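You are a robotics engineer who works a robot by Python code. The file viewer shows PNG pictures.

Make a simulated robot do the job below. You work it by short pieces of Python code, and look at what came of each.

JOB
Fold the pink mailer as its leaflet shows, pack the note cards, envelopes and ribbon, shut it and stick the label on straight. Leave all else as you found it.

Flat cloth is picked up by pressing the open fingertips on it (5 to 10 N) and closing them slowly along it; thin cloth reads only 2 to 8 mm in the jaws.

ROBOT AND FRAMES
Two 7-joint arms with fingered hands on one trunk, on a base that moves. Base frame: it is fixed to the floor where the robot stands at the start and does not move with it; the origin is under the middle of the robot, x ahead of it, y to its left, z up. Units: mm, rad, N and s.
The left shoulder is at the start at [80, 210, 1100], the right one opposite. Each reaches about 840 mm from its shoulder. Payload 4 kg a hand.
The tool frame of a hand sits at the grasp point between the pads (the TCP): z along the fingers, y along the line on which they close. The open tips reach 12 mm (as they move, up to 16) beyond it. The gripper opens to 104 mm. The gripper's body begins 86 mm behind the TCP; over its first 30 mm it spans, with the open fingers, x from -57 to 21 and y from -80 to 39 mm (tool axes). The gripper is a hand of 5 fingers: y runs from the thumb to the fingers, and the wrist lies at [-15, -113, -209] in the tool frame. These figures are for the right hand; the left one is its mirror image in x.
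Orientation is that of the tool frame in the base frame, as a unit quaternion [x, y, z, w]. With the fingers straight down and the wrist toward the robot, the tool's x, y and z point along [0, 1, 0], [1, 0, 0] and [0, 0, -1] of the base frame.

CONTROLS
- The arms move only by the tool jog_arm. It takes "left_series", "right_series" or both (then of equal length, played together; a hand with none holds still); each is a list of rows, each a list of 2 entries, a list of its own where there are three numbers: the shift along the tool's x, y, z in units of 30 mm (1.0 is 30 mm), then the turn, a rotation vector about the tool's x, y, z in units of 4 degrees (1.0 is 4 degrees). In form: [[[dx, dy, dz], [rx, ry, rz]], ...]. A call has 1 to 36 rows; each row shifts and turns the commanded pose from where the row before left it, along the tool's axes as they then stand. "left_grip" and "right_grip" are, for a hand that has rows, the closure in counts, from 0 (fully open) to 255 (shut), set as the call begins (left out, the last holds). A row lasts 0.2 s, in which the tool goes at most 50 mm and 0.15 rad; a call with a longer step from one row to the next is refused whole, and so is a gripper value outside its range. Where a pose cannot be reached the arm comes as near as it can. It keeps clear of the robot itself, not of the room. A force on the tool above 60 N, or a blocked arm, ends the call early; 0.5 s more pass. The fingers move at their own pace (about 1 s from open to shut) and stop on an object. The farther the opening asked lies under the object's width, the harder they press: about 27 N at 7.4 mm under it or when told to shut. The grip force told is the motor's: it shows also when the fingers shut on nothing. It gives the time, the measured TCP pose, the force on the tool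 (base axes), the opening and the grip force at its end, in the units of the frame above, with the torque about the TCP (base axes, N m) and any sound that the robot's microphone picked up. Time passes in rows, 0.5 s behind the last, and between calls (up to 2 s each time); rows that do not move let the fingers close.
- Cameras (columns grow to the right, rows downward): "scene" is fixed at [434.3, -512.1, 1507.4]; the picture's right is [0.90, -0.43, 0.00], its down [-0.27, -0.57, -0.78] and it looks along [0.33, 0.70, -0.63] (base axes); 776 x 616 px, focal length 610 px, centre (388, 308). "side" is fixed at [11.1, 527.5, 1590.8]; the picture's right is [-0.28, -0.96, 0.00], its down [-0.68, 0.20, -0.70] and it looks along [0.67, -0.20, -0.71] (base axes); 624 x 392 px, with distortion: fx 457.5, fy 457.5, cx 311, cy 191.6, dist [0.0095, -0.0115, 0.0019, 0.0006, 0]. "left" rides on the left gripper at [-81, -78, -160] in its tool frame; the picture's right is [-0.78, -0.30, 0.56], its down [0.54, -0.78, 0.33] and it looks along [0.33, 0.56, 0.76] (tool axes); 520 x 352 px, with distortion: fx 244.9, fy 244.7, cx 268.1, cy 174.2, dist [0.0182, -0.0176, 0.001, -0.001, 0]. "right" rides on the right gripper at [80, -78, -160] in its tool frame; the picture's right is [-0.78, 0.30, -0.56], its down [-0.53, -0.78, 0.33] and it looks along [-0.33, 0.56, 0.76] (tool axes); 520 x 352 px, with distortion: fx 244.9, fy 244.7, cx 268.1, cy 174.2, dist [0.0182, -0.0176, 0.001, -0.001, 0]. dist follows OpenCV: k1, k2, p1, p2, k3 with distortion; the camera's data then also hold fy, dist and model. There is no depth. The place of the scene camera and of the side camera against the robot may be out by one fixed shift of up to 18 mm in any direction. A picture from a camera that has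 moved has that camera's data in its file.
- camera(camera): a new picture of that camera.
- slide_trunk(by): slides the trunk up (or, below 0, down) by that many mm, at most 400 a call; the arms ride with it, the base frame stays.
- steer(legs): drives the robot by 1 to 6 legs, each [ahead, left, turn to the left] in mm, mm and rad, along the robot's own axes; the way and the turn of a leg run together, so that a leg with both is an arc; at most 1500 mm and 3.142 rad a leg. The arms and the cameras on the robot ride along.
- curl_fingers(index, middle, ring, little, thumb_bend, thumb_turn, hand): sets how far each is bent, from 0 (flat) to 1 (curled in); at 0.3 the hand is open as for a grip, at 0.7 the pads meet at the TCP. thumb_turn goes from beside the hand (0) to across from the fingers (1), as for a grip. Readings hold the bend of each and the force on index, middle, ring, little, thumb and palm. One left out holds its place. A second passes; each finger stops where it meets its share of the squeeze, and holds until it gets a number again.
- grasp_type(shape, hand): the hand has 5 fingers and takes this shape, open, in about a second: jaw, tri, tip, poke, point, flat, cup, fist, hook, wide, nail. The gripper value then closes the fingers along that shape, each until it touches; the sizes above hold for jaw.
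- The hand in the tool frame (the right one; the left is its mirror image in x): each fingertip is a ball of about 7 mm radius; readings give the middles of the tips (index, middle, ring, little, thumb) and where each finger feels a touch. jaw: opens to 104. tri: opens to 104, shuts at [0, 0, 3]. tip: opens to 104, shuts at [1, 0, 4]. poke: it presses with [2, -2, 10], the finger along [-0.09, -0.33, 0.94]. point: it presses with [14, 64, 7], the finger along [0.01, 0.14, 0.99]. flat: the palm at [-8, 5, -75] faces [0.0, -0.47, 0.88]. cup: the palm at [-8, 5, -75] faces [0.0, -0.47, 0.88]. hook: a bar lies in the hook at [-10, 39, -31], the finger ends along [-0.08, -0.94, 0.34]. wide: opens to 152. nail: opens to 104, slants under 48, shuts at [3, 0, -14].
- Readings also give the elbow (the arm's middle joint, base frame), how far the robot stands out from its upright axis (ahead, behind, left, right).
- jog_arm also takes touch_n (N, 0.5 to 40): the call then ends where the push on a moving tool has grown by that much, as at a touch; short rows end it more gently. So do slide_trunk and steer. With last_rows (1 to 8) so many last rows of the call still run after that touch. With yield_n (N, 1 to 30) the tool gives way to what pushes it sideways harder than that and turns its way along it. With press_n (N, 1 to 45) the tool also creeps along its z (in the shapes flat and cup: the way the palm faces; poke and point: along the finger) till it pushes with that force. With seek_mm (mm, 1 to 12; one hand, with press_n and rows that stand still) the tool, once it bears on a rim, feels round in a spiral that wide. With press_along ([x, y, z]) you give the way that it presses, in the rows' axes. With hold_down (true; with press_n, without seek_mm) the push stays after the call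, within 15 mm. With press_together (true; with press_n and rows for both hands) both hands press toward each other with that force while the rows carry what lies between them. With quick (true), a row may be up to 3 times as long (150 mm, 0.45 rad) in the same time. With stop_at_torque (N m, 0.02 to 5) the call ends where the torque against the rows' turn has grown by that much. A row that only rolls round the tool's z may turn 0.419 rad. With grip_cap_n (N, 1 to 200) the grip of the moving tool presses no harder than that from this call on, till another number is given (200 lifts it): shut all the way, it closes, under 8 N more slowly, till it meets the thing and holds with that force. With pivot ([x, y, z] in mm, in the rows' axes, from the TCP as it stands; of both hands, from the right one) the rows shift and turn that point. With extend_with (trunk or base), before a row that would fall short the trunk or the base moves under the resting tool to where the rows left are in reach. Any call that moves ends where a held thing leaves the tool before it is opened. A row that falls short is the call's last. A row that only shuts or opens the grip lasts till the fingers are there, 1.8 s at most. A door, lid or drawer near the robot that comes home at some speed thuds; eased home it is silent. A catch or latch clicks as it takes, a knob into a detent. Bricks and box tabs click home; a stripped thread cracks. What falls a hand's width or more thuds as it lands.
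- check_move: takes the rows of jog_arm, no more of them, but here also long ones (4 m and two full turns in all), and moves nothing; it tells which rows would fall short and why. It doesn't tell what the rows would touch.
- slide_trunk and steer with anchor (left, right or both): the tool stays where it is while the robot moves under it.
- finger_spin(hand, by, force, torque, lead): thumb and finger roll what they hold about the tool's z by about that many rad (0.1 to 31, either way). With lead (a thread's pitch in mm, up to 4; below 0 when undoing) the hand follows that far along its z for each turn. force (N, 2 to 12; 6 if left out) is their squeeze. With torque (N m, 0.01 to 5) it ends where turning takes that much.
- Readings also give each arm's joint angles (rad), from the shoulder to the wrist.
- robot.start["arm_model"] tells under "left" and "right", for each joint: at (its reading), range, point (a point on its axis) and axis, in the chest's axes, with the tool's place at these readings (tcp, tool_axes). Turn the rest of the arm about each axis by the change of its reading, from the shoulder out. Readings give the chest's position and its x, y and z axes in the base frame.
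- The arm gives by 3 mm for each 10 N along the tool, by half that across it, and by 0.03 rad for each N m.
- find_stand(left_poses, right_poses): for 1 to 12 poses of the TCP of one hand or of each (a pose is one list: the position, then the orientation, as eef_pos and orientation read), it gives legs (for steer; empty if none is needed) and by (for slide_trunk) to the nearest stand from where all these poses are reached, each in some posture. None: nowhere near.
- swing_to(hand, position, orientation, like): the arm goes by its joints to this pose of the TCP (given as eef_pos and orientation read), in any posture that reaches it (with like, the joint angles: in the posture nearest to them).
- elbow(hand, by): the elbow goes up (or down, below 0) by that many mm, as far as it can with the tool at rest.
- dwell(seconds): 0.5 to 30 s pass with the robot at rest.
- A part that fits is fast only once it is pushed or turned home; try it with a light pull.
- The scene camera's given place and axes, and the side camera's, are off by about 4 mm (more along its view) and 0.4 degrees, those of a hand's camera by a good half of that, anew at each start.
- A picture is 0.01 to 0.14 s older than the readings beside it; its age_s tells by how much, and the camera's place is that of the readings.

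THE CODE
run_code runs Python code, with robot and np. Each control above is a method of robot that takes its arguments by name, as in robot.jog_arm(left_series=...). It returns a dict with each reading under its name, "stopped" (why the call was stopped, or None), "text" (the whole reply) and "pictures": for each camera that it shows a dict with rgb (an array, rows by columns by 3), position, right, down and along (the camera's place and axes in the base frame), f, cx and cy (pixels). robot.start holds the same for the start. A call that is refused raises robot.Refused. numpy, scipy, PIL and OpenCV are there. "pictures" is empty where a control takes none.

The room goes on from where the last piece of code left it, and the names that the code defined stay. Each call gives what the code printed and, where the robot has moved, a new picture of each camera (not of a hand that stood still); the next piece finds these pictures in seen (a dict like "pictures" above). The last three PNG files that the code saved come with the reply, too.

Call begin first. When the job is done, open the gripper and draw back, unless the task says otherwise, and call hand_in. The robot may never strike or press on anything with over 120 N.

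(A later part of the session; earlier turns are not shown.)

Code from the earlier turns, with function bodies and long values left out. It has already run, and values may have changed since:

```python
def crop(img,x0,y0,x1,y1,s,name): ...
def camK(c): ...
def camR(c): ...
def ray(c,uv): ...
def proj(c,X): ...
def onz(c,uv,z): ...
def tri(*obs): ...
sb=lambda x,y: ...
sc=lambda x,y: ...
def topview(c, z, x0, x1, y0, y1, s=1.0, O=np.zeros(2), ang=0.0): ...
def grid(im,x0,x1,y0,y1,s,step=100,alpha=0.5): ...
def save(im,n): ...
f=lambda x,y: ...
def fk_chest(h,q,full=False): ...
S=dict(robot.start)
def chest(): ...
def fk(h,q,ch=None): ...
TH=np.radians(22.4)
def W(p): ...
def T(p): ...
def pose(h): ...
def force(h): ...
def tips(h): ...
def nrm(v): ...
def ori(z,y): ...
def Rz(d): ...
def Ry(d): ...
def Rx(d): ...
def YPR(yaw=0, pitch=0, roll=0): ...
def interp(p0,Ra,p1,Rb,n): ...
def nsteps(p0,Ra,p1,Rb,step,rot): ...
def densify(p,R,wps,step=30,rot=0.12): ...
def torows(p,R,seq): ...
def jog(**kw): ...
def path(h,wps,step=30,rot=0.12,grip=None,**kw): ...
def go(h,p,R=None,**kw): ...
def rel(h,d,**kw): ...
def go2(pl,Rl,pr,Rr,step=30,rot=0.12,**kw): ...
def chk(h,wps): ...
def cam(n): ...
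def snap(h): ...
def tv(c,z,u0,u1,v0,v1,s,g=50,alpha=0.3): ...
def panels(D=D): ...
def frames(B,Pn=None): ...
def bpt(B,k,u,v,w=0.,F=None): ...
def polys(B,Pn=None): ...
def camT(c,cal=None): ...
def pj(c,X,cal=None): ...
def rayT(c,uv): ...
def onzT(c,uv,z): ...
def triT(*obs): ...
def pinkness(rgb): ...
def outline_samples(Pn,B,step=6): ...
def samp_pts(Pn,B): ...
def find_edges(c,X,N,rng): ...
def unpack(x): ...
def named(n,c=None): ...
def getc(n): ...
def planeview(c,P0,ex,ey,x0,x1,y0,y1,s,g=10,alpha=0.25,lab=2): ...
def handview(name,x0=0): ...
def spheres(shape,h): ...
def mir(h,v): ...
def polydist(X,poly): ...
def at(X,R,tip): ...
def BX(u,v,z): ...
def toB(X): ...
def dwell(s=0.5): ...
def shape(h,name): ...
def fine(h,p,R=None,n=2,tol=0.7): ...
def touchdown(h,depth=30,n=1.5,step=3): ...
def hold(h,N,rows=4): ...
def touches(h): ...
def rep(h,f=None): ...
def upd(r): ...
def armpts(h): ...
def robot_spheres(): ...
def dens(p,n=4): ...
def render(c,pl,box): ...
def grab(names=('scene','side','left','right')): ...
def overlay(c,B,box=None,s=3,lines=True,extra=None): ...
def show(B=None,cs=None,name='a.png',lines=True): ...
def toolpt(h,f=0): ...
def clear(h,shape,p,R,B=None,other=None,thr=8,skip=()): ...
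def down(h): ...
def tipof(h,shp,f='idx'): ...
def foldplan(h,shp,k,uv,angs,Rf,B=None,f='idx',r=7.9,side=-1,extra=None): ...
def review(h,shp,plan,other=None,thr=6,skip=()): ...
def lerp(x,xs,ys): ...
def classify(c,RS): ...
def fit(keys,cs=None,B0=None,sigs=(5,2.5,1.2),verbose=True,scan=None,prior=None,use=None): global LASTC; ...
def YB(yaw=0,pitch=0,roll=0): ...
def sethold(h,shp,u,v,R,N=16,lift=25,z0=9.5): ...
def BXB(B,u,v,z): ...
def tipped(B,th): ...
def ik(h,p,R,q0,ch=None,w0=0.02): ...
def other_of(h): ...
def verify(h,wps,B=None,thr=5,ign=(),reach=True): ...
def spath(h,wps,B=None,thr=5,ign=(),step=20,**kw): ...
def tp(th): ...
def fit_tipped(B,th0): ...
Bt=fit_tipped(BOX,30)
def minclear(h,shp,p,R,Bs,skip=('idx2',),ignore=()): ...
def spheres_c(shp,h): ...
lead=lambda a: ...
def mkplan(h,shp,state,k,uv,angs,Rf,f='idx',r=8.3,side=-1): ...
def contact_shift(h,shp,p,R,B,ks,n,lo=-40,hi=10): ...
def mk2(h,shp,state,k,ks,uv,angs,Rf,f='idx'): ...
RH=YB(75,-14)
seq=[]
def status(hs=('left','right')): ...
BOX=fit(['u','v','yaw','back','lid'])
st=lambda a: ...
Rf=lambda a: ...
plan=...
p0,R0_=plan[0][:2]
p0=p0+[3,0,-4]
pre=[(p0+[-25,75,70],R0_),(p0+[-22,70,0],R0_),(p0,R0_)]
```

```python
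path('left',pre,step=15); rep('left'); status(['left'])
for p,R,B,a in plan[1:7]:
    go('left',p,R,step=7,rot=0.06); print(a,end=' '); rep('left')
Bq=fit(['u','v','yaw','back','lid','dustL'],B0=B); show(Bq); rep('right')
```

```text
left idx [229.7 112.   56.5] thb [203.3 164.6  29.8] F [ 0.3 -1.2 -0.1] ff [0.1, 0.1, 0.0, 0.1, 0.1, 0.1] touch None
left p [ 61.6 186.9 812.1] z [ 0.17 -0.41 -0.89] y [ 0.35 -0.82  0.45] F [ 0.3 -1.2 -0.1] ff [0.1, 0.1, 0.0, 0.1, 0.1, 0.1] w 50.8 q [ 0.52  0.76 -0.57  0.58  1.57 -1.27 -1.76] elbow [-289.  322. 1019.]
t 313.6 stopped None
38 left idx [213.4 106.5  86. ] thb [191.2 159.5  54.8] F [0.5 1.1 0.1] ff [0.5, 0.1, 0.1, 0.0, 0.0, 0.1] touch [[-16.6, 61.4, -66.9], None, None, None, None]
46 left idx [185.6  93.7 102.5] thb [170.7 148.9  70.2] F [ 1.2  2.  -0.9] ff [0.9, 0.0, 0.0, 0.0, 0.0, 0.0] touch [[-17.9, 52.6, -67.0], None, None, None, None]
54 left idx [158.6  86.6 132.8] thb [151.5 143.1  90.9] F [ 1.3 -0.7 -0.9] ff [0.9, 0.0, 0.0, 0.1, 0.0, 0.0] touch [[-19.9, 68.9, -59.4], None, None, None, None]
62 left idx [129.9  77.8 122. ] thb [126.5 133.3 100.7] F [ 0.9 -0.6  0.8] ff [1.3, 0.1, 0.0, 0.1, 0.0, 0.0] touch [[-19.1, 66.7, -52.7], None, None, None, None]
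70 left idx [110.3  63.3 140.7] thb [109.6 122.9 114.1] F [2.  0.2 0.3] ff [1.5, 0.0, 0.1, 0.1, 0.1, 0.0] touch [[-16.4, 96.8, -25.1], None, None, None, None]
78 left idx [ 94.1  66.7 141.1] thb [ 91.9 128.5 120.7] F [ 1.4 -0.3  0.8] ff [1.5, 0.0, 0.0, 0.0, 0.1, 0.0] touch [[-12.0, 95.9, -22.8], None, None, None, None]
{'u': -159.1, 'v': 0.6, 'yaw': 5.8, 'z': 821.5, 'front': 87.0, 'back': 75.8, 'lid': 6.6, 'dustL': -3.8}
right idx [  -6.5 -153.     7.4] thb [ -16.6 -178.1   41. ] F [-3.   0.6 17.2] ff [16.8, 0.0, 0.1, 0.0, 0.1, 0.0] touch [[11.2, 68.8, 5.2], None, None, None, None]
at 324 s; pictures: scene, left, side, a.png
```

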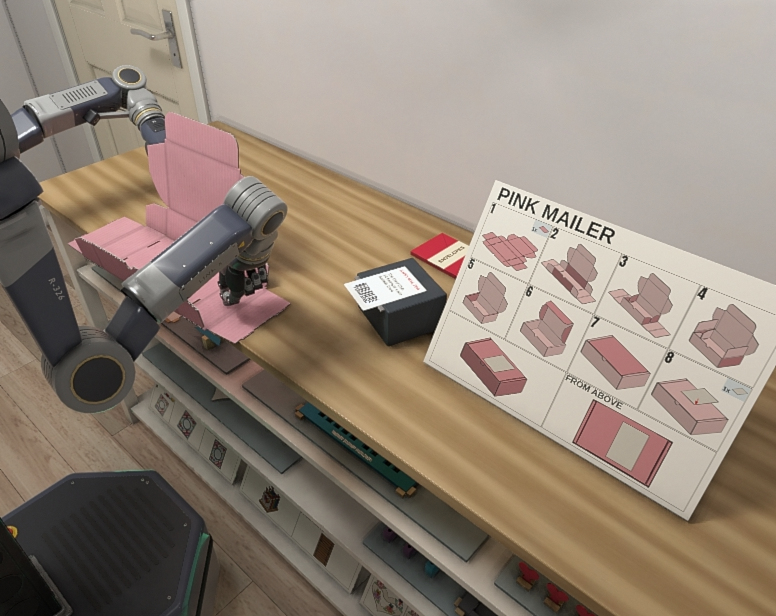

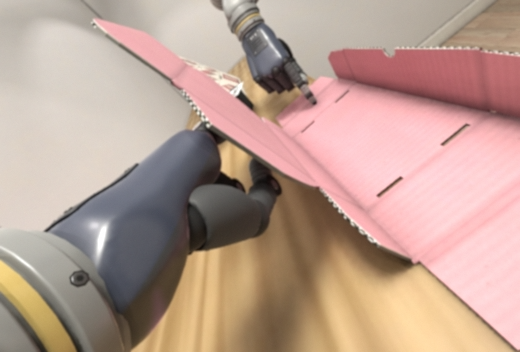

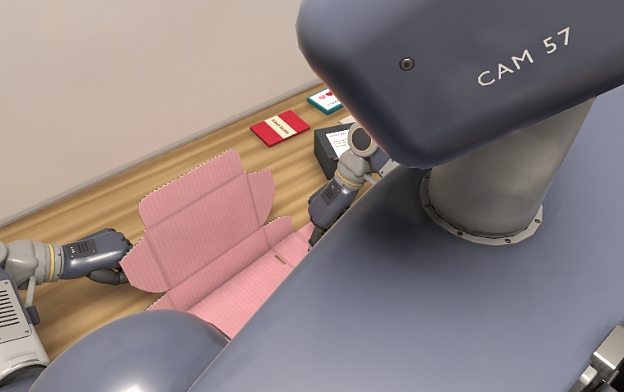

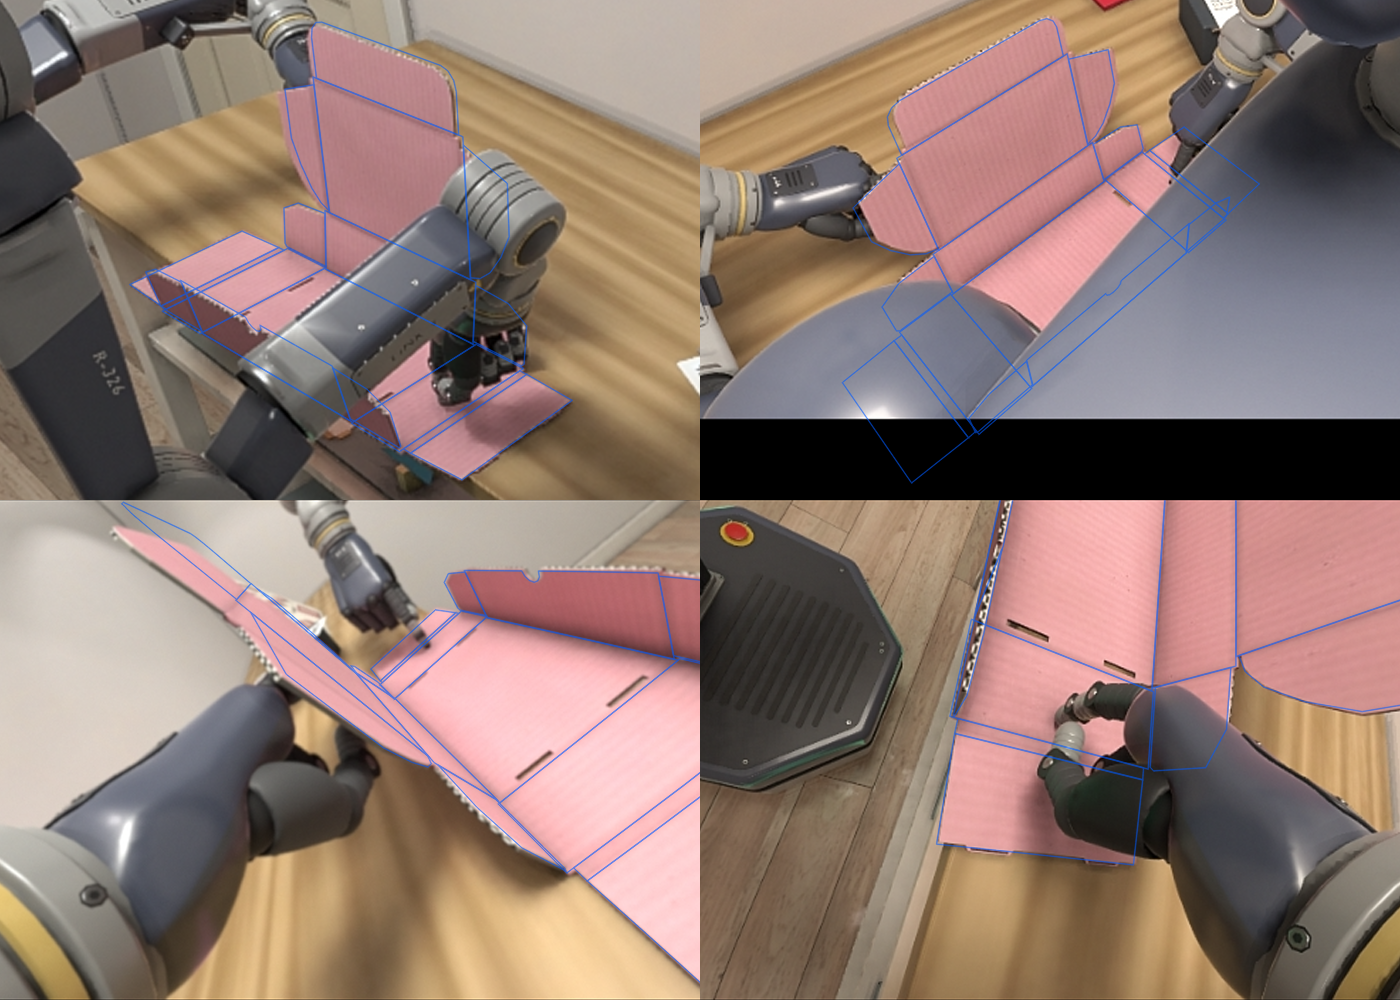

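```python
BOX.update(u=Bq['u'],v=Bq['v'],yaw=Bq['yaw'])
path('left',[(p,R) for p,R,_,_ in plan[5:1:-1]],step=8); rep('left')
rel('left',[-5,75,-10],step=12)
rel('right',[0,0,25],step=8)
BOX['back']=50.; BOX['lid']=0.
BOX=fit(['u','v','yaw','back','lid','dustL']); show()
RL=YB(-50,-25); RR=YB(50,-5)
pl=at(BX(-88,75,24),RL,tipof('left','long')); pr=at(BX(-88,-75,24),RR,tipof('right','point'))
print(clear('left','long',pl,RL,BOX,('right','point',pr,RR)),clear('right','point',pr,RR,BOX))
q,Q=pose('left'); wl=[(q+[-10,20,100],Q),(pl+[-10,30,130],RL),(pl+[-15,0,0],RL),(pl,RL)]
q,Q=pose('right'); wr=[(q+[0,0,75],Q),(pr+[-10,0,100],RR),(pr+[-15,0,0],RR),(pr,RR)]
print(verify('left',wl),verify('right',wr))
```

```text
left idx [207.5  73.8 105.5] thb [194.5 129.2  73.1] F [-0.5  0.6 -0.4] ff [0.1, 0.1, 0.0, 0.1, 0.0, 0.0] touch None
{'u': -159.2, 'v': -3.7, 'yaw': 6.0, 'z': 821.5, 'front': 87.0, 'back': 47.4, 'lid': -0.4, 'dustL': 1.6}
{'front': ('idx2', 7.2)} {'front': ('mid0', 4.0), 'earFR': ('ring0', -2.2)}
left hand would fall short: row 2, 3 (row 2: the arm would meet the robot's body; short by 33.0 mm and 0.105 rad; another posture of the arm reaches the last pose; with extend_with the robot looks for a place from which the rows are in reach)
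near: {'earFR': (('ring0', -2.2), array([-260., -143.,  852.])), 'front': (('mid0', 4.0), array([-260., -143.,  852.]))}
False False
at 331 s; pictures: scene, right, left, side, a.png
```

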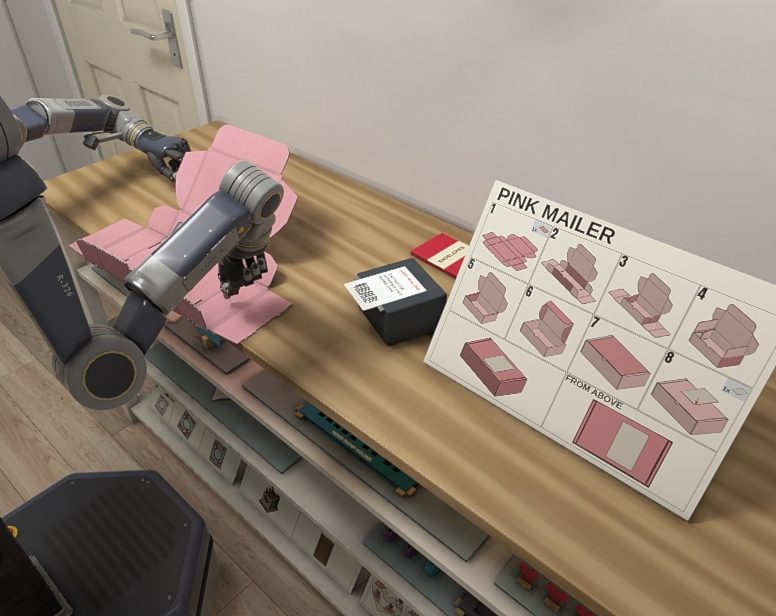

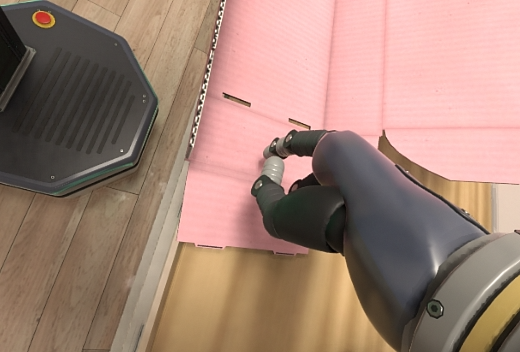

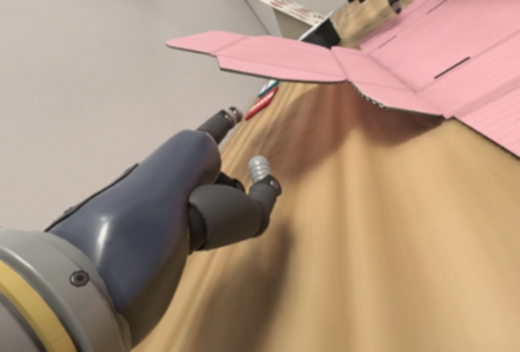

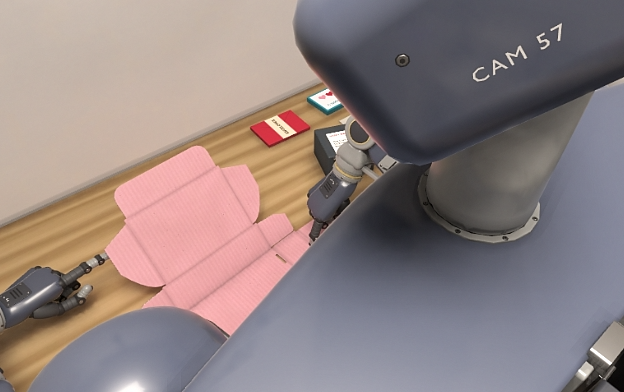

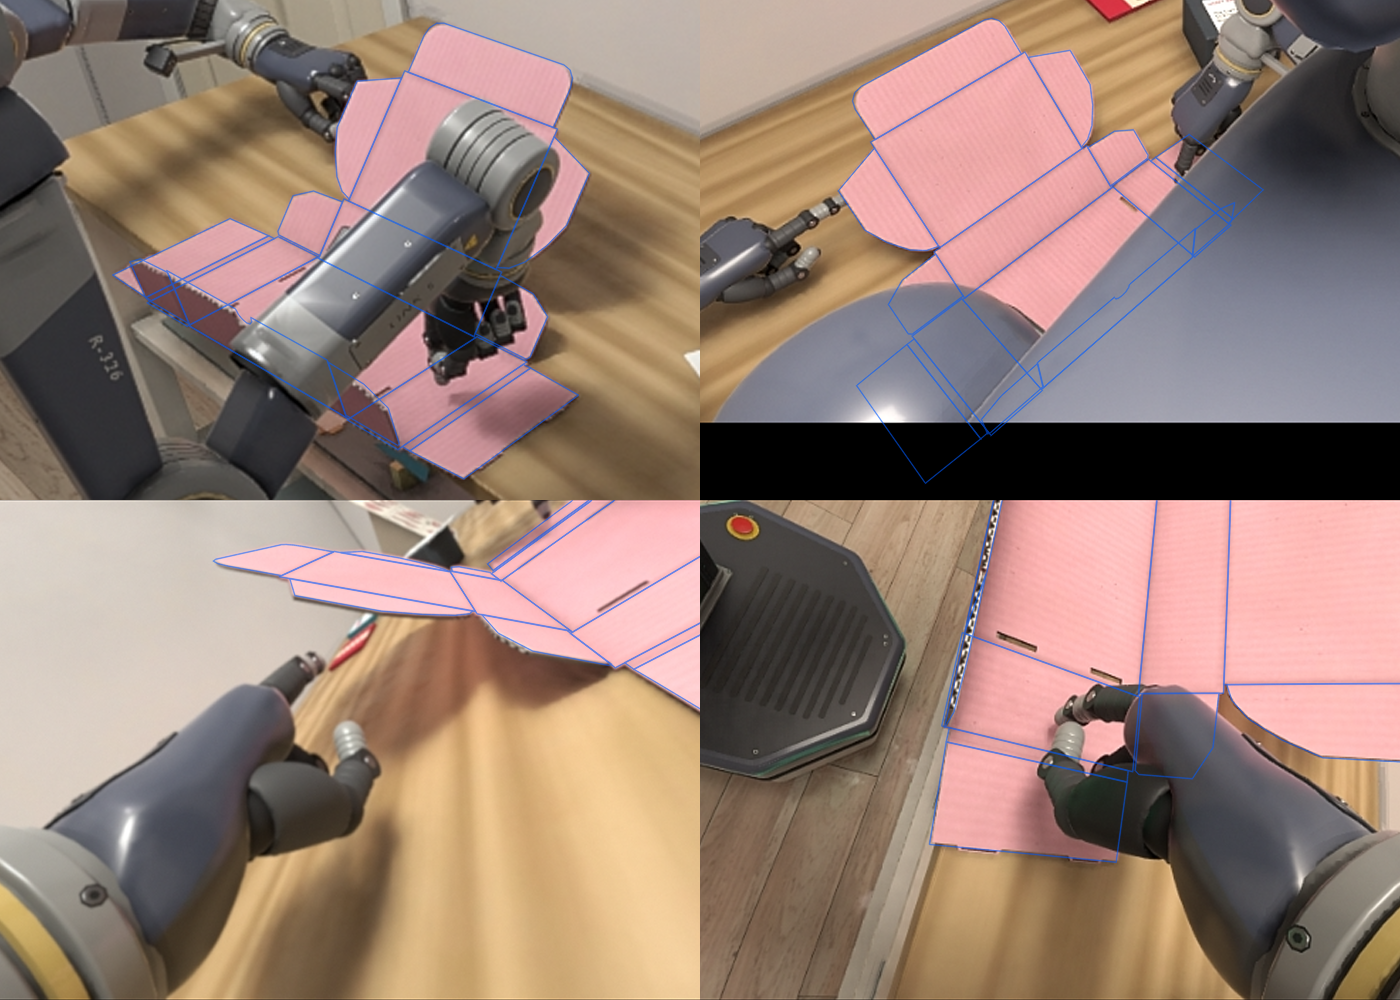

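```python
BOX['dustL']=0.;BOX['lid']=0.
q,Q=pose('left'); spath('left',[(q+[-10,30,60],Q),(np.array([-80,300,960.]),YPR(-55,5))])
q,Q=pose('right'); spath('right',[(q+[0,-20,90],Q)])
upd(robot.slide_trunk(by=60)); upd(robot.steer(legs=[[-80,0,0]])); status()
shape('right','long2')
RL=YB(-45,-15); RR=YB(35,-15)
pl=at(BX(-88,75,28),RL,tipof('left','long')); pr=at(BX(-88,-75,28),RR,tipof('right','long2'))
q,Q=pose('left'); wl=[(pl+[-10,40,120],RL),(pl+[-15,0,0],RL),(pl,RL)]
q,Q=pose('right'); wr=[(pr+[-10,-40,120],RR),(pr+[-15,0,0],RR),(pr,RR)]
print(verify('left',wl),verify('right',wr),clear('left','long',pl,RL,BOX,('right','long2',pr,RR)))
```

```text
left p [-159.8  295.8 1016.5] z [ 0.05 -0.07 -1.  ] y [ 0.57 -0.81  0.09] F [0.2 0.5 0.5] ff [0.0, 0.1, 0.1, 0.0, 0.0, 0.0] w 51.1 q [ 1.11  0.61 -0.74  1.65  1.14 -1.72 -0.96] elbow [-473.  361. 1055.]
right p [-231.9 -245.6 1008.5] z [-0.06 -0.24 -0.97] y [ 0.24  0.94 -0.24] F [ 0.5  1.2 -1. ] ff [0.1, 0.1, 0.0, 0.0, 0.0, 0.1] w 0.0 q [ 1.12  0.67 -1.05  1.88  1.06 -1.92 -0.92] elbow [-468. -376. 1066.]
t 337.3 stopped None
True True {'front': ('idx2', 7.0)}
at 344 s; pictures: scene, right, left, side
```

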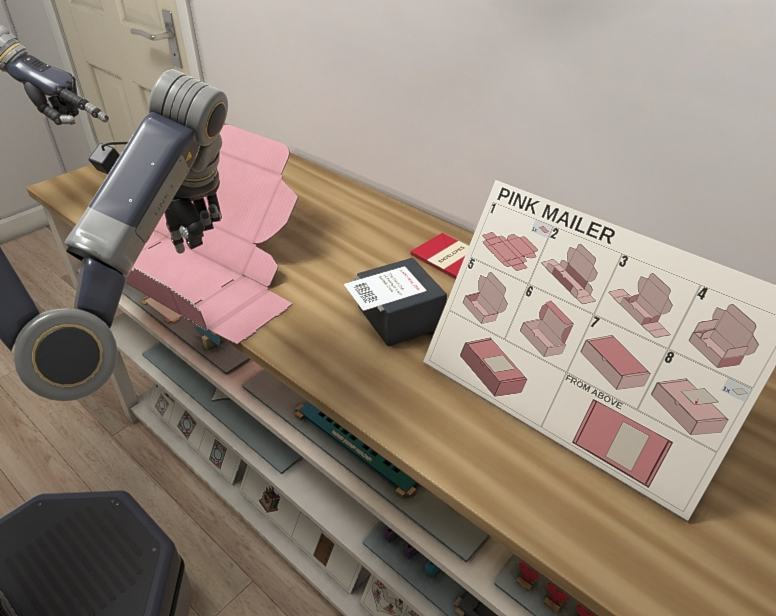

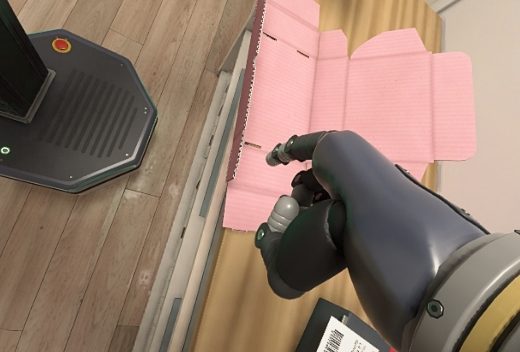

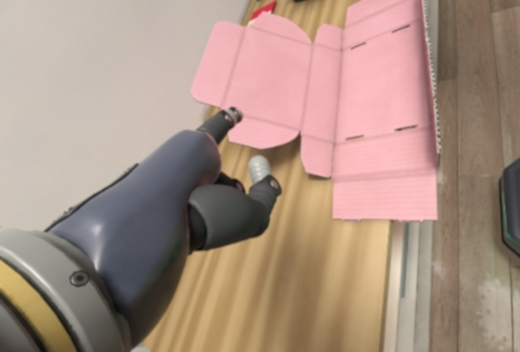

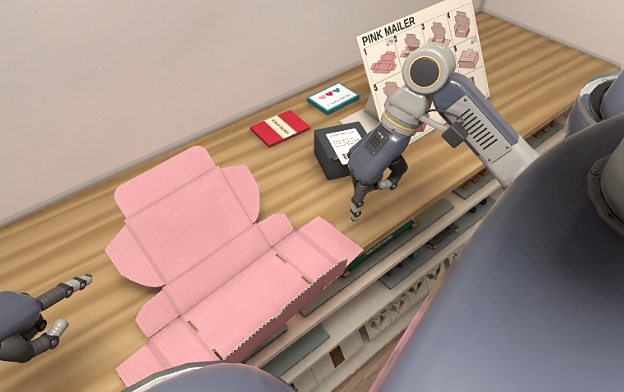

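```python
print(S['right_bend'],S['right_fingertips'][0],S['left_fingertips'][0])
def straighten(h):
    for i in range(4):
        if S[h+'_bend'][0]<0.04: break
        upd(robot.curl_fingers(index=0,hand=h)); dwell(1.5)
    print(h,S[h+'_bend'],S[h+'_fingertips'][0])
straighten('right')
assert S['right_bend'][0]<0.05
path('left',wl,step=20); path('right',wr,step=20); rep('left'); rep('right')
B1=dict(BOX,u=-118.,v=-2.,yaw=0.)
RL1=YPR(-45,-15); RR1=YPR(35,-15)
pl1=at(BXB(B1,-81,75,28),RL1,tipof('left','long')); pr1=at(BXB(B1,-81,-75,28),RR1,tipof('right','long2'))
go2(pl1,RL1,pr1,RR1,step=5,rot=0.03)
go2(pl1+[-25,10,0],RL1,pr1+[-25,-10,0],RR1,step=10)
BOX=fit(['u','v','yaw','back'],B0=B1); show()
```

```text
[0.3, 0.93, 0.95, 0.96, 1.0, 1.0] [7.5, 59.9, 2.0] [-11.8, 96.2, -24.9]
right [0.01, 0.93, 0.95, 0.96, 1.0, 1.0] [11.4, 95.8, -23.9]
left idx [-84.8  74.7  27.3] thb [-132.7  114.6   46.3] F [ 0.1 -0.1 -0.4] ff [0.0, 0.0, 0.0, 0.0, 0.0, 0.1] touch None
right idx [-91.4 -74.8  25.1] thb [-162.5 -131.8   68.1] F [1.6 0.4 0. ] ff [0.0, 0.0, 0.0, 0.0, 0.0, 0.1] touch None
{'u': -116.8, 'v': 1.9, 'yaw': 3.0, 'z': 821.5, 'front': 87.0, 'back': 44.4}
at 360 s; pictures: scene, right, left, side, a.png
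```

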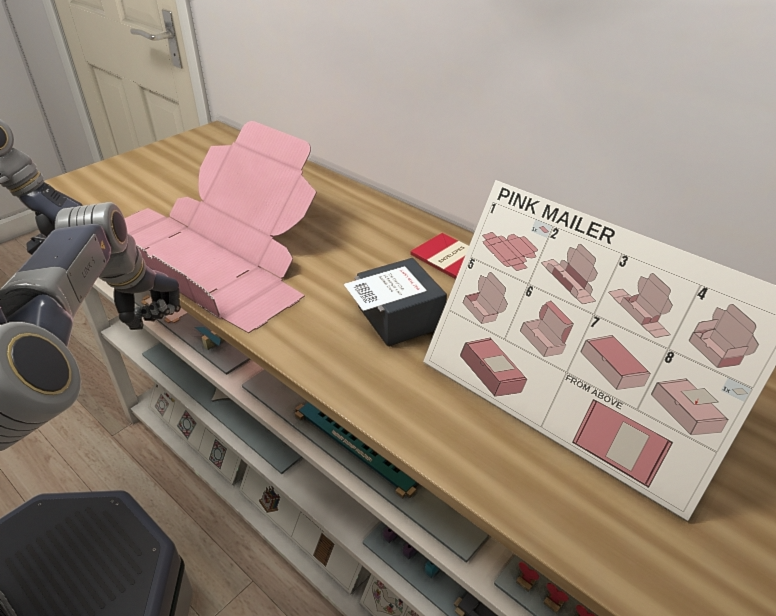

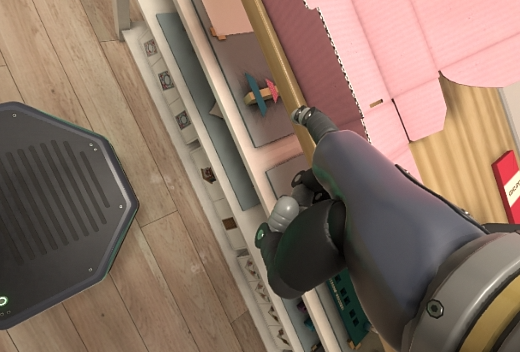

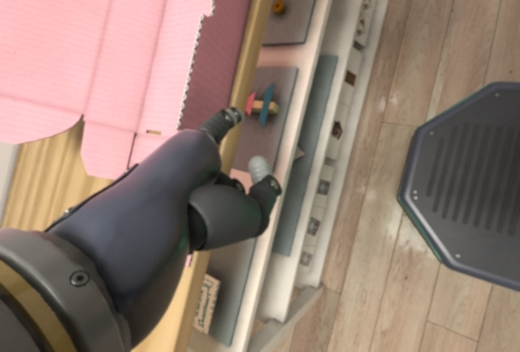

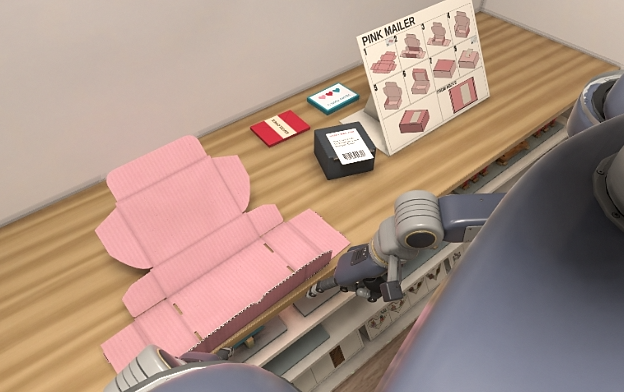

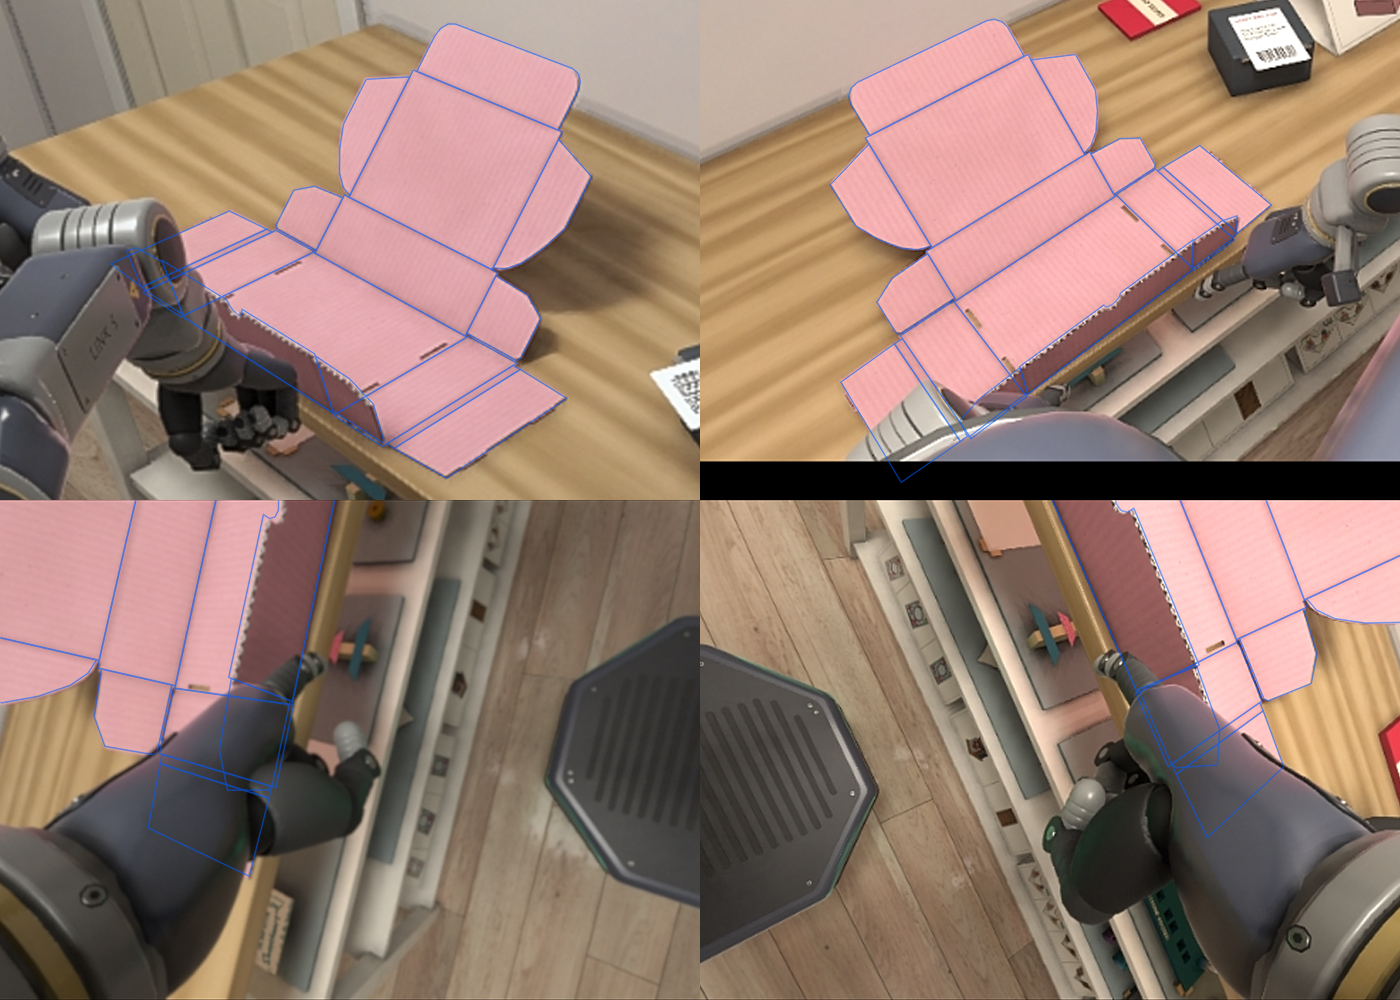

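```python
_shape=shape
def shape(h,name):
    _shape(h,name)
    if name in('long','long2','thumbnail'): straighten(h)
rel('right',[-10,-30,110],step=20); rel('left',[0,60,110],step=20)
shape('right','jaw')
RH=YB(8,-10); ph=at(BX(-42,25,9.5),RH,tipof('right','jaw','mid'))
st=lambda a: dict(BOX,back=a,lid=lerp(a,[45,75],[0,9]))
print(clear('right','jaw',ph,RH,st(125),thr=20,skip=('idx2','mid2','ring2')))
Rf=lambda a: YB(lerp(a,[45,62,90,123],[-72,-88,-105,-105]),lerp(a,[45,70,90,123],[27,28,15,5]))
plan=mk2('left','long',st,'lid',('lid','dustL'),lambda a:(72+lerp(a,[45,60,100],[135,130,120]),lerp(a,[45,70],[100,62])),[45,54,62,70,78,86,94,102,110,117,122],Rf)
review('left','long',plan,('right','jaw',ph,RH),thr=8)
p0,R0_=plan[0][:2]; p0=p0+[4,0,-4]
pre=[(p0+[-25,85,70],R0_),(p0+[-22,75,0],R0_),(p0,R0_)]
print(verify('left',pre,thr=2)); print(chk('left',pre+[(p,R) for p,R,_,_ in plan]))
print(verify('right',[(ph+[0,0,90],RH),(ph+[0,0,8],RH)]))
```

```text
{'table': ('mid1', 15.8), 'base': ('mid1', 13.9), 'front': ('idx0', 18.1), 'lid': ('palm', 18.8), 'tuck': ('flange', 4.8)}
45 [ 51. 186. 828.] {'dustL': ('idx0', 0.9)}
54 [ 43. 173. 848.] {'dustL': ('idx0', 0.8)}
62 [ 28. 159. 864.] {'lid': ('idx1', 5.4), 'dustL': ('idx0', 1.0)}
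70 [  9. 144. 873.] {'lid': ('idx1', 1.8), 'dustL': ('palm', 1.2)}
78 [ -5. 148. 884.] {'lid': ('idx2', 0.4), 'dustL': ('thb2', 3.0)}
86 [-15. 150. 892.] {'lid': ('idx2', 0.4), 'dustL': ('thb2', 5.8)}
94 [-28. 151. 896.] {'lid': ('idx2', 0.4), 'dustL': ('thb2', 6.9)}
102 [-44. 152. 895.] {'lid': ('idx2', 0.4), 'dustL': ('thb2', 5.6)}
110 [-59. 153. 895.] {'lid': ('idx2', 0.4), 'dustL': ('thb2', 5.0)}
117 [-73. 154. 892.] {'lid': ('idx2', 0.4), 'dustL': ('thb2', 4.8)}
122 [-81. 154. 889.] {'lid': ('idx2', 0.4), 'dustL': ('thb2', 4.9)}
left hand would fall short: row 1, 2, 3 (row 1: joint 4 at its end (1 is at the shoulder); short by 23.0 mm and 0.052 rad; the last pose is in reach with the trunk moved by -150.0 mm; with extend_with the robot looks for a place from which the rows are in reach)
False
left hand would fall short: row 1, 2, 3, 4, 5, 6, 7, 8, 9, 10 (row 1: joint 4 at its end (1 is at the shoulder); short by 23.0 mm and 0.052 rad; another posture of the arm reaches the last pose; with extend_with the robot looks for a place from which the rows are in reach)
left fingertips at the last pose, as now bent (base frame): [[495.0, 575.0, 921.0], [497.0, 683.0, 944.0], [512.0, 689.0, 950.0], [523.0, 692.0, 954.0], [478.0, 638.0, 918.0]]
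True
at 366 s; pictures: scene, right, left, side
```

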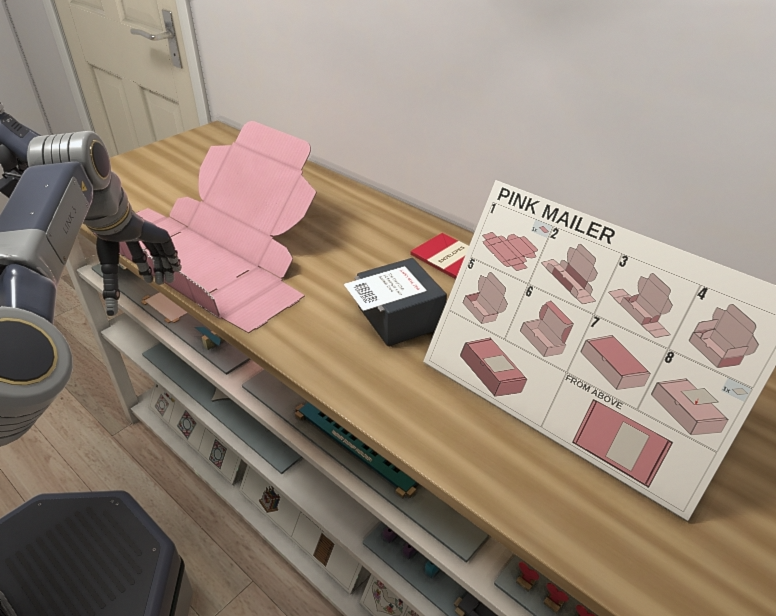

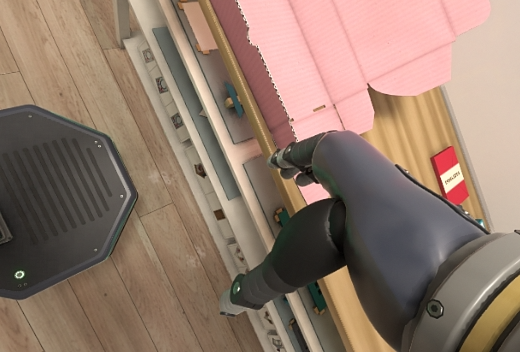

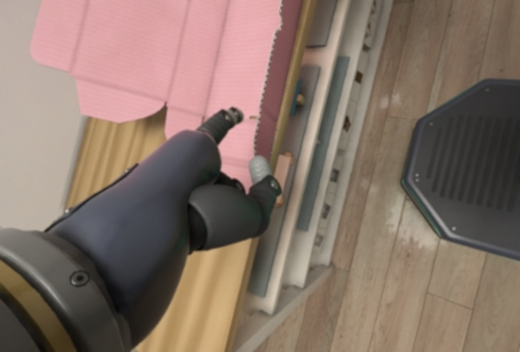

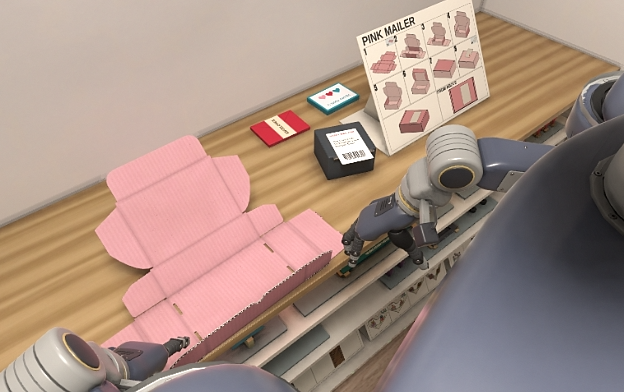

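```python
def rpose():
    x,y,th=S['robot x, y, heading']; return T([x,y,0])[:2],np.degrees(th-TH)
def drive(u,v,hd=0.):
    (u0,v0),h0=rpose(); d=Rz(-h0)@np.array([u-u0,v-v0,0]); legs=[]
    if np.hypot(d[0],d[1])>2: legs.append([float(d[0]),float(d[1]),0])
    if abs(hd-h0)>0.5: legs.append([0,0,float(np.radians(hd-h0))])
    if legs:
        r=upd(robot.steer(legs=legs)); 
        if r['stopped']: print('STOPPED',r['stopped'])
    print('robot',rpose())
def trunk(z):
    d=z-S['chest position'][2]
    if abs(d)>3: r=upd(robot.slide_trunk(by=float(d)))
print(rpose())
go2([-260,260,1020],YPR(-45,0),[-250,-150,1020],YPR(20,0))
drive(-580,20,-17); trunk(1260); status()
print(verify('left',pre,thr=2)); print(chk('left',pre+[(p,R) for p,R,_,_ in plan]))
print(verify('right',[(ph+[0,0,90],RH),(ph+[0,0,8],RH)]))
```

```text
(array([-608.51,    2.9 ]), np.float64(0.34642446669368354))
robot (array([-582.74,   22.13]), np.float64(-17.24337984382259))
left p [-172.3  162.   972.1] z [-0. -0. -1.] y [ 0.46 -0.89  0.  ] F [-1.   0.5 -0.2] ff [0.0, 0.0, 0.0, 0.0, 0.0, 0.0] w 50.6 q [ 0.93  0.21 -0.35  2.13  0.8  -2.02 -0.9 ] elbow [-414.  226.  961.]
right p [-283.3 -230.7  972.8] z [-0. -0. -1.] y [ 1.    0.05 -0.  ] F [-0.  -0.5  0.5] ff [0.0, 0.1, 0.0, 0.0, 0.0, 0.1] w 104.0 q [ 1.37  0.8  -1.77  2.36  0.53 -1.42  0.53] elbow [-606. -420. 1054.]
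t 370.5 stopped None
True
every row is in reach
left fingertips at the last pose, as now bent (base frame): [[494.0, 574.0, 921.0], [496.0, 682.0, 945.0], [510.0, 688.0, 950.0], [522.0, 691.0, 954.0], [477.0, 637.0, 918.0]]
True
at 370 s; pictures: scene, right, left, side
```

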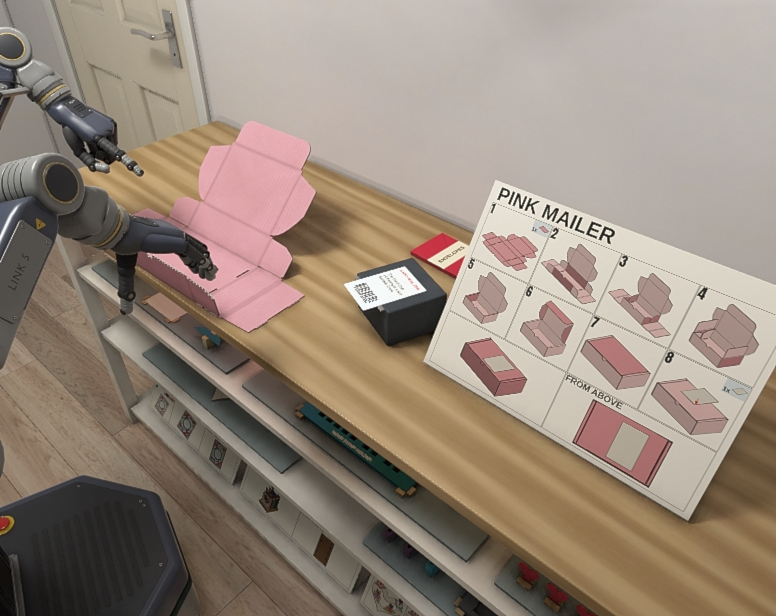

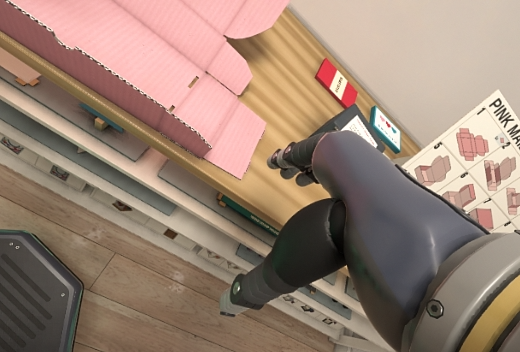

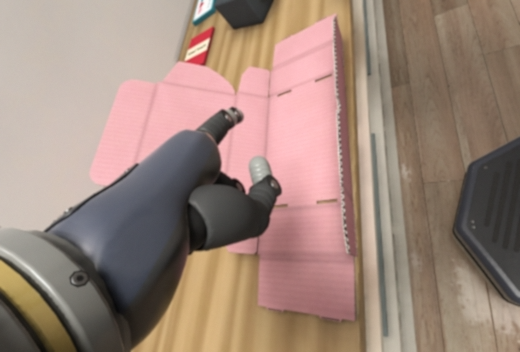

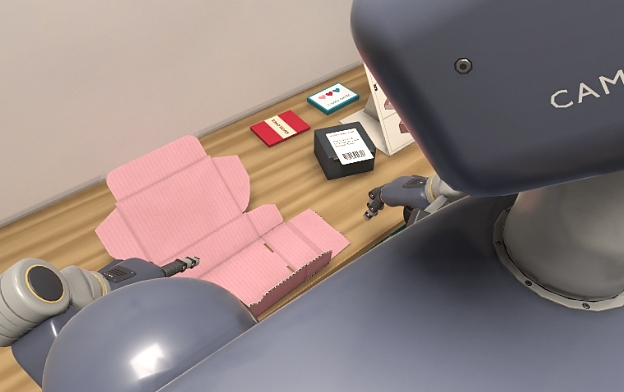

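```python
path('left',pre[:2],step=20); status(['left'])
spath('right',[(ph+[0,0,90],RH),(ph+[0,0,12],RH)]); fine('right',ph+[0,0,8],RH,n=1)
touchdown('right',depth=20); hold('right',16,rows=5); rep('right'); print(toB(tips('right')[1]))
go('left',*pre[2],step=12)
for p,R,B,a in plan[1:7]:
    go('left',p,R,step=7,rot=0.06); print(a,end=' '); rep('left')
Bq=fit(['u','v','yaw','back','lid','dustL','tuck'],B0=B); show(Bq); rep('right')
```

```text
left p [ 33.5 259.1 823.1] z [ 0.17 -0.42 -0.89] y [ 0.32 -0.83  0.46] F [-1.3 -0.2  0.5] ff [0.1, 0.0, 0.0, 0.0, 0.0, 0.1] w 50.6 q [ 0.88  0.79 -0.15  0.47  1.21 -1.56 -1.92] elbow [-279.  307. 1034.]
t 375.0 stopped None
STOPPED stopped in row 4 (right hand): the force on the tool changed by as much as was asked; the commanded pose now lies on the row's line, as far along as the tool got
right idx [-39.5  42.   11.2] thb [-156.2   19.    29.2] F [-2.  -1.4 17.2] ff [0.1, 16.7, 0.0, 0.0, 0.0, 0.1] touch [None, [-10.4, 58.9, 10.6], None, None, None]
[-39.93  24.26  10.21]
54 left idx [170.2  88.8  91.9] thb [154.  144.6  67.3] F [0.2 0.3 0.7] ff [0.4, 0.0, 0.1, 0.0, 0.1, 0.0] touch [[-18.5, 43.4, -75.3], None, None, None, None]
62 left idx [144.8  75.1 102.4] thb [136.6 131.7  80.6] F [ 1.1 -0.1 -0.6] ff [0.7, 0.1, 0.0, 0.0, 0.0, 0.0] touch [[-19.1, 32.2, -80.3], None, None, None, None]
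70 left idx [120.6  60.6 127.1] thb [116.3 121.1  92.3] F [ 0.8  0.1 -0.1] ff [1.1, 0.1, 0.0, 0.0, 0.1, 0.1] touch [[-18.7, 66.0, -53.8], None, None, None, None]
78 left idx [ 96.1  67.5 114.5] thb [ 98.8 124.4 102.2] F [ 1.4 -0.3 -0.2] ff [1.6, 0.0, 0.0, 0.0, 0.1, 0.0] touch [[-20.3, 79.4, -31.9], None, None, None, None]
86 left idx [ 81.8  59.2 127.3] thb [ 88.8 125.8 104.1] F [ 1.2 -0.3  0.6] ff [1.4, 0.0, 0.1, 0.0, 0.0, 0.0] touch [[-14.4, 101.9, -28.3], None, None, None, None]
94 left idx [ 58.7  63.5 125.4] thb [ 74.  129.5 110.3] F [1.4 0.3 0.4] ff [1.4, 0.1, 0.0, 0.1, 0.0, 0.0] touch [[-20.1, 101.9, -24.8], None, None, None, None]
{'u': -115.3, 'v': 3.7, 'yaw': 2.7, 'z': 821.5, 'front': 87.0, 'back': 100.7, 'lid': 4.2, 'tuck': 1.4, 'dustL': -0.6}
right idx [-38.2  43.1  11.1] thb [-152.9   19.8   29.3] F [-1.6 -0.5 16.9] ff [0.0, 16.5, 0.1, 0.0, 0.0, 0.0] touch [None, [-10.3, 61.9, 11.3], None, None, None]
at 395 s; pictures: scene, right, left, side, a.png
```

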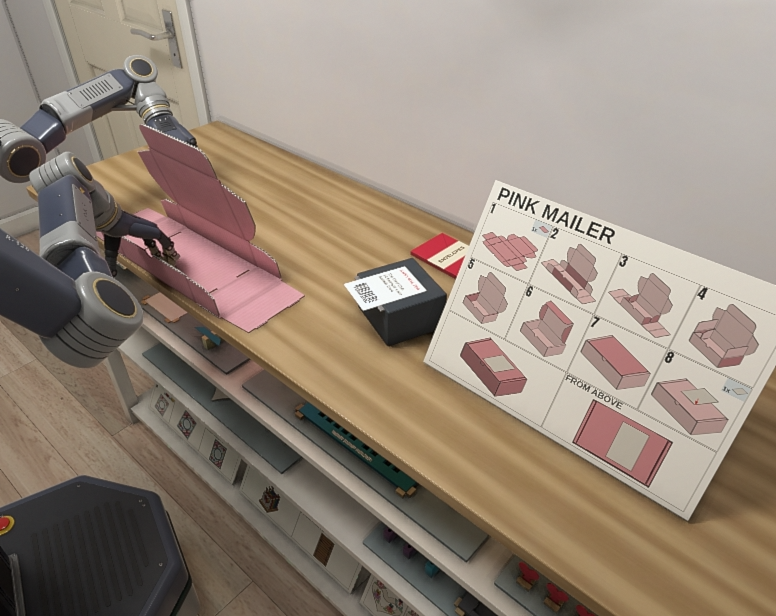

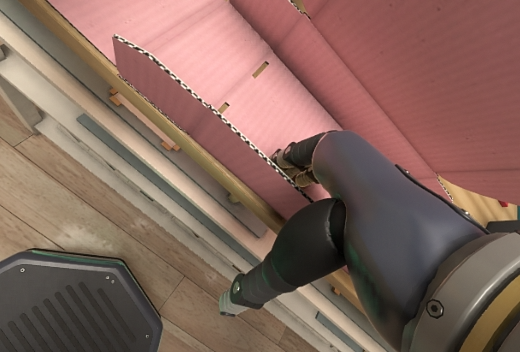

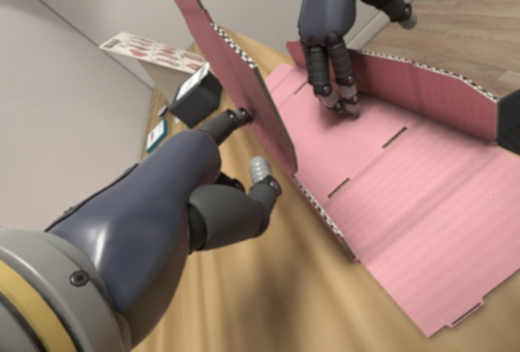

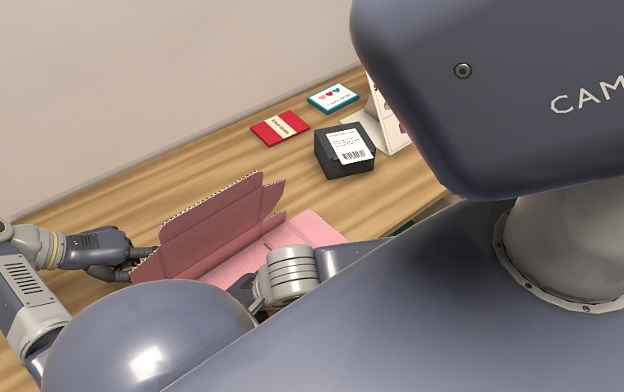

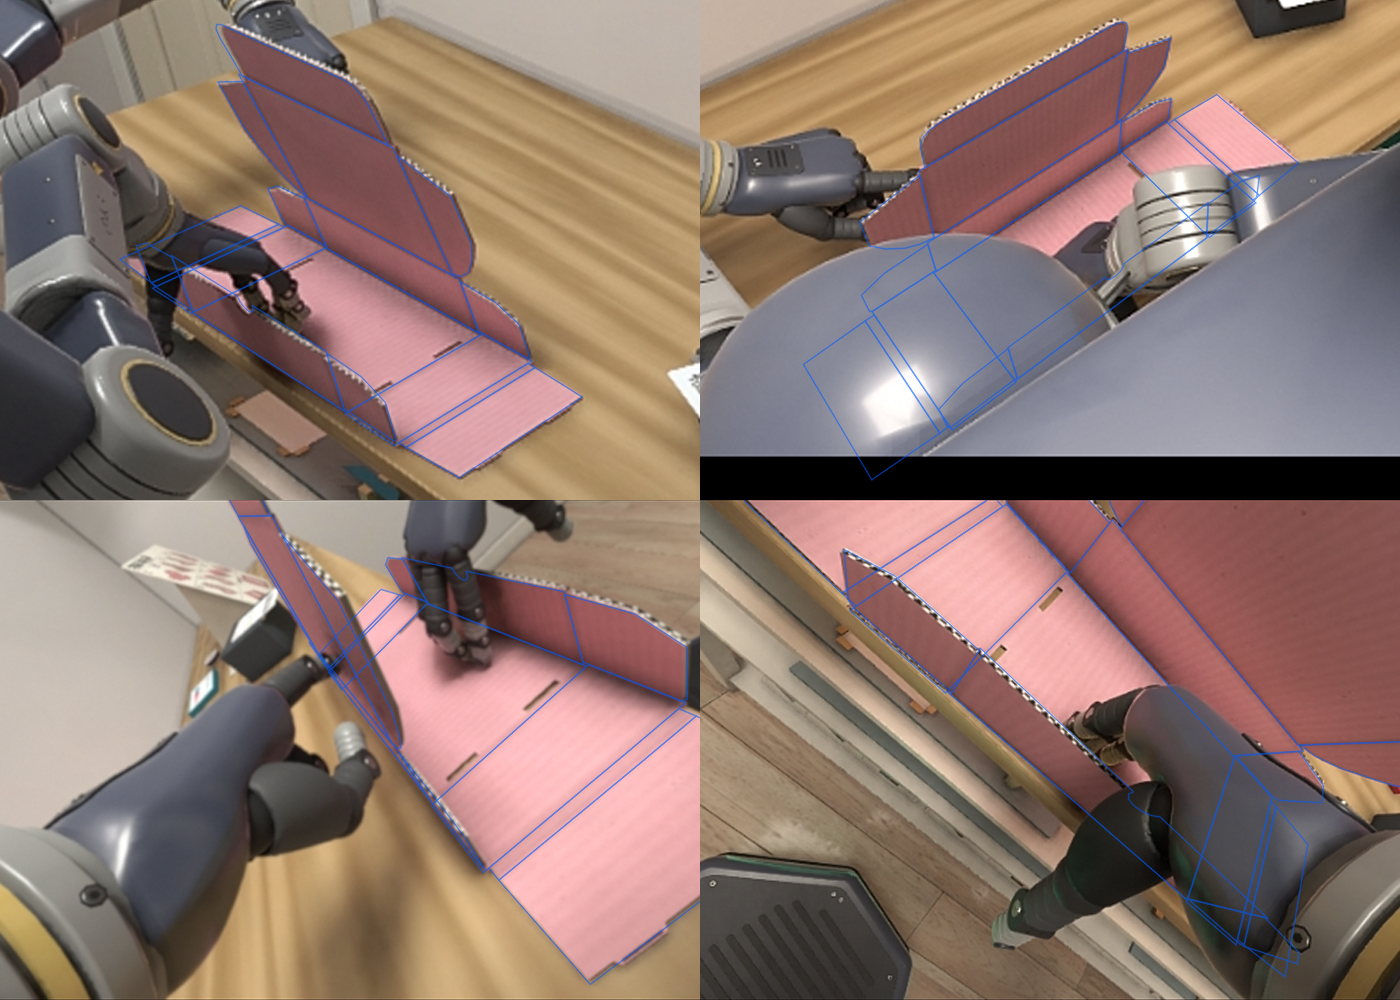

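```python
BOX.update(u=Bq['u'],v=Bq['v'],yaw=Bq['yaw'])
for p,R,B,a in plan[7:9]:
    go('left',p,R,step=7,rot=0.06); print(a,end=' '); rep('left')
Bq=fit(['back','lid','dustL','tuck'],B0=dict(Bq,back=116.)); show(Bq); rep('right')
```

```text
102 left idx [ 40.4  63.3 113.8] thb [ 54.7 126.3 106.1] F [ 1.4 -1.   1.1] ff [1.6, 0.1, 0.1, 0.0, 0.1, 0.0] touch [[-20.1, 98.8, -19.3], None, None, None, None]
110 left idx [ 29.   60.5 115.8] thb [ 40.2 128.1 106.3] F [ 1.6 -1.7  0.4] ff [1.4, 0.1, 0.0, 0.0, 0.1, 0.1] touch [[-16.6, 98.5, -24.8], None, None, None, None]
{'u': -115.3, 'v': 3.7, 'yaw': 2.7, 'z': 821.5, 'front': 87.0, 'back': 114.0, 'lid': 1.1, 'tuck': 5.8, 'dustL': -0.3}
right idx [-39.9  41.2  11.1] thb [-154.4   17.5   29.3] F [-2.1 -0.4 15.7] ff [0.0, 15.5, 0.0, 0.0, 0.0, 0.1] touch [None, [-10.3, 61.7, 11.4], None, None, None]
at 398 s; pictures: scene, left, side, a.png
```

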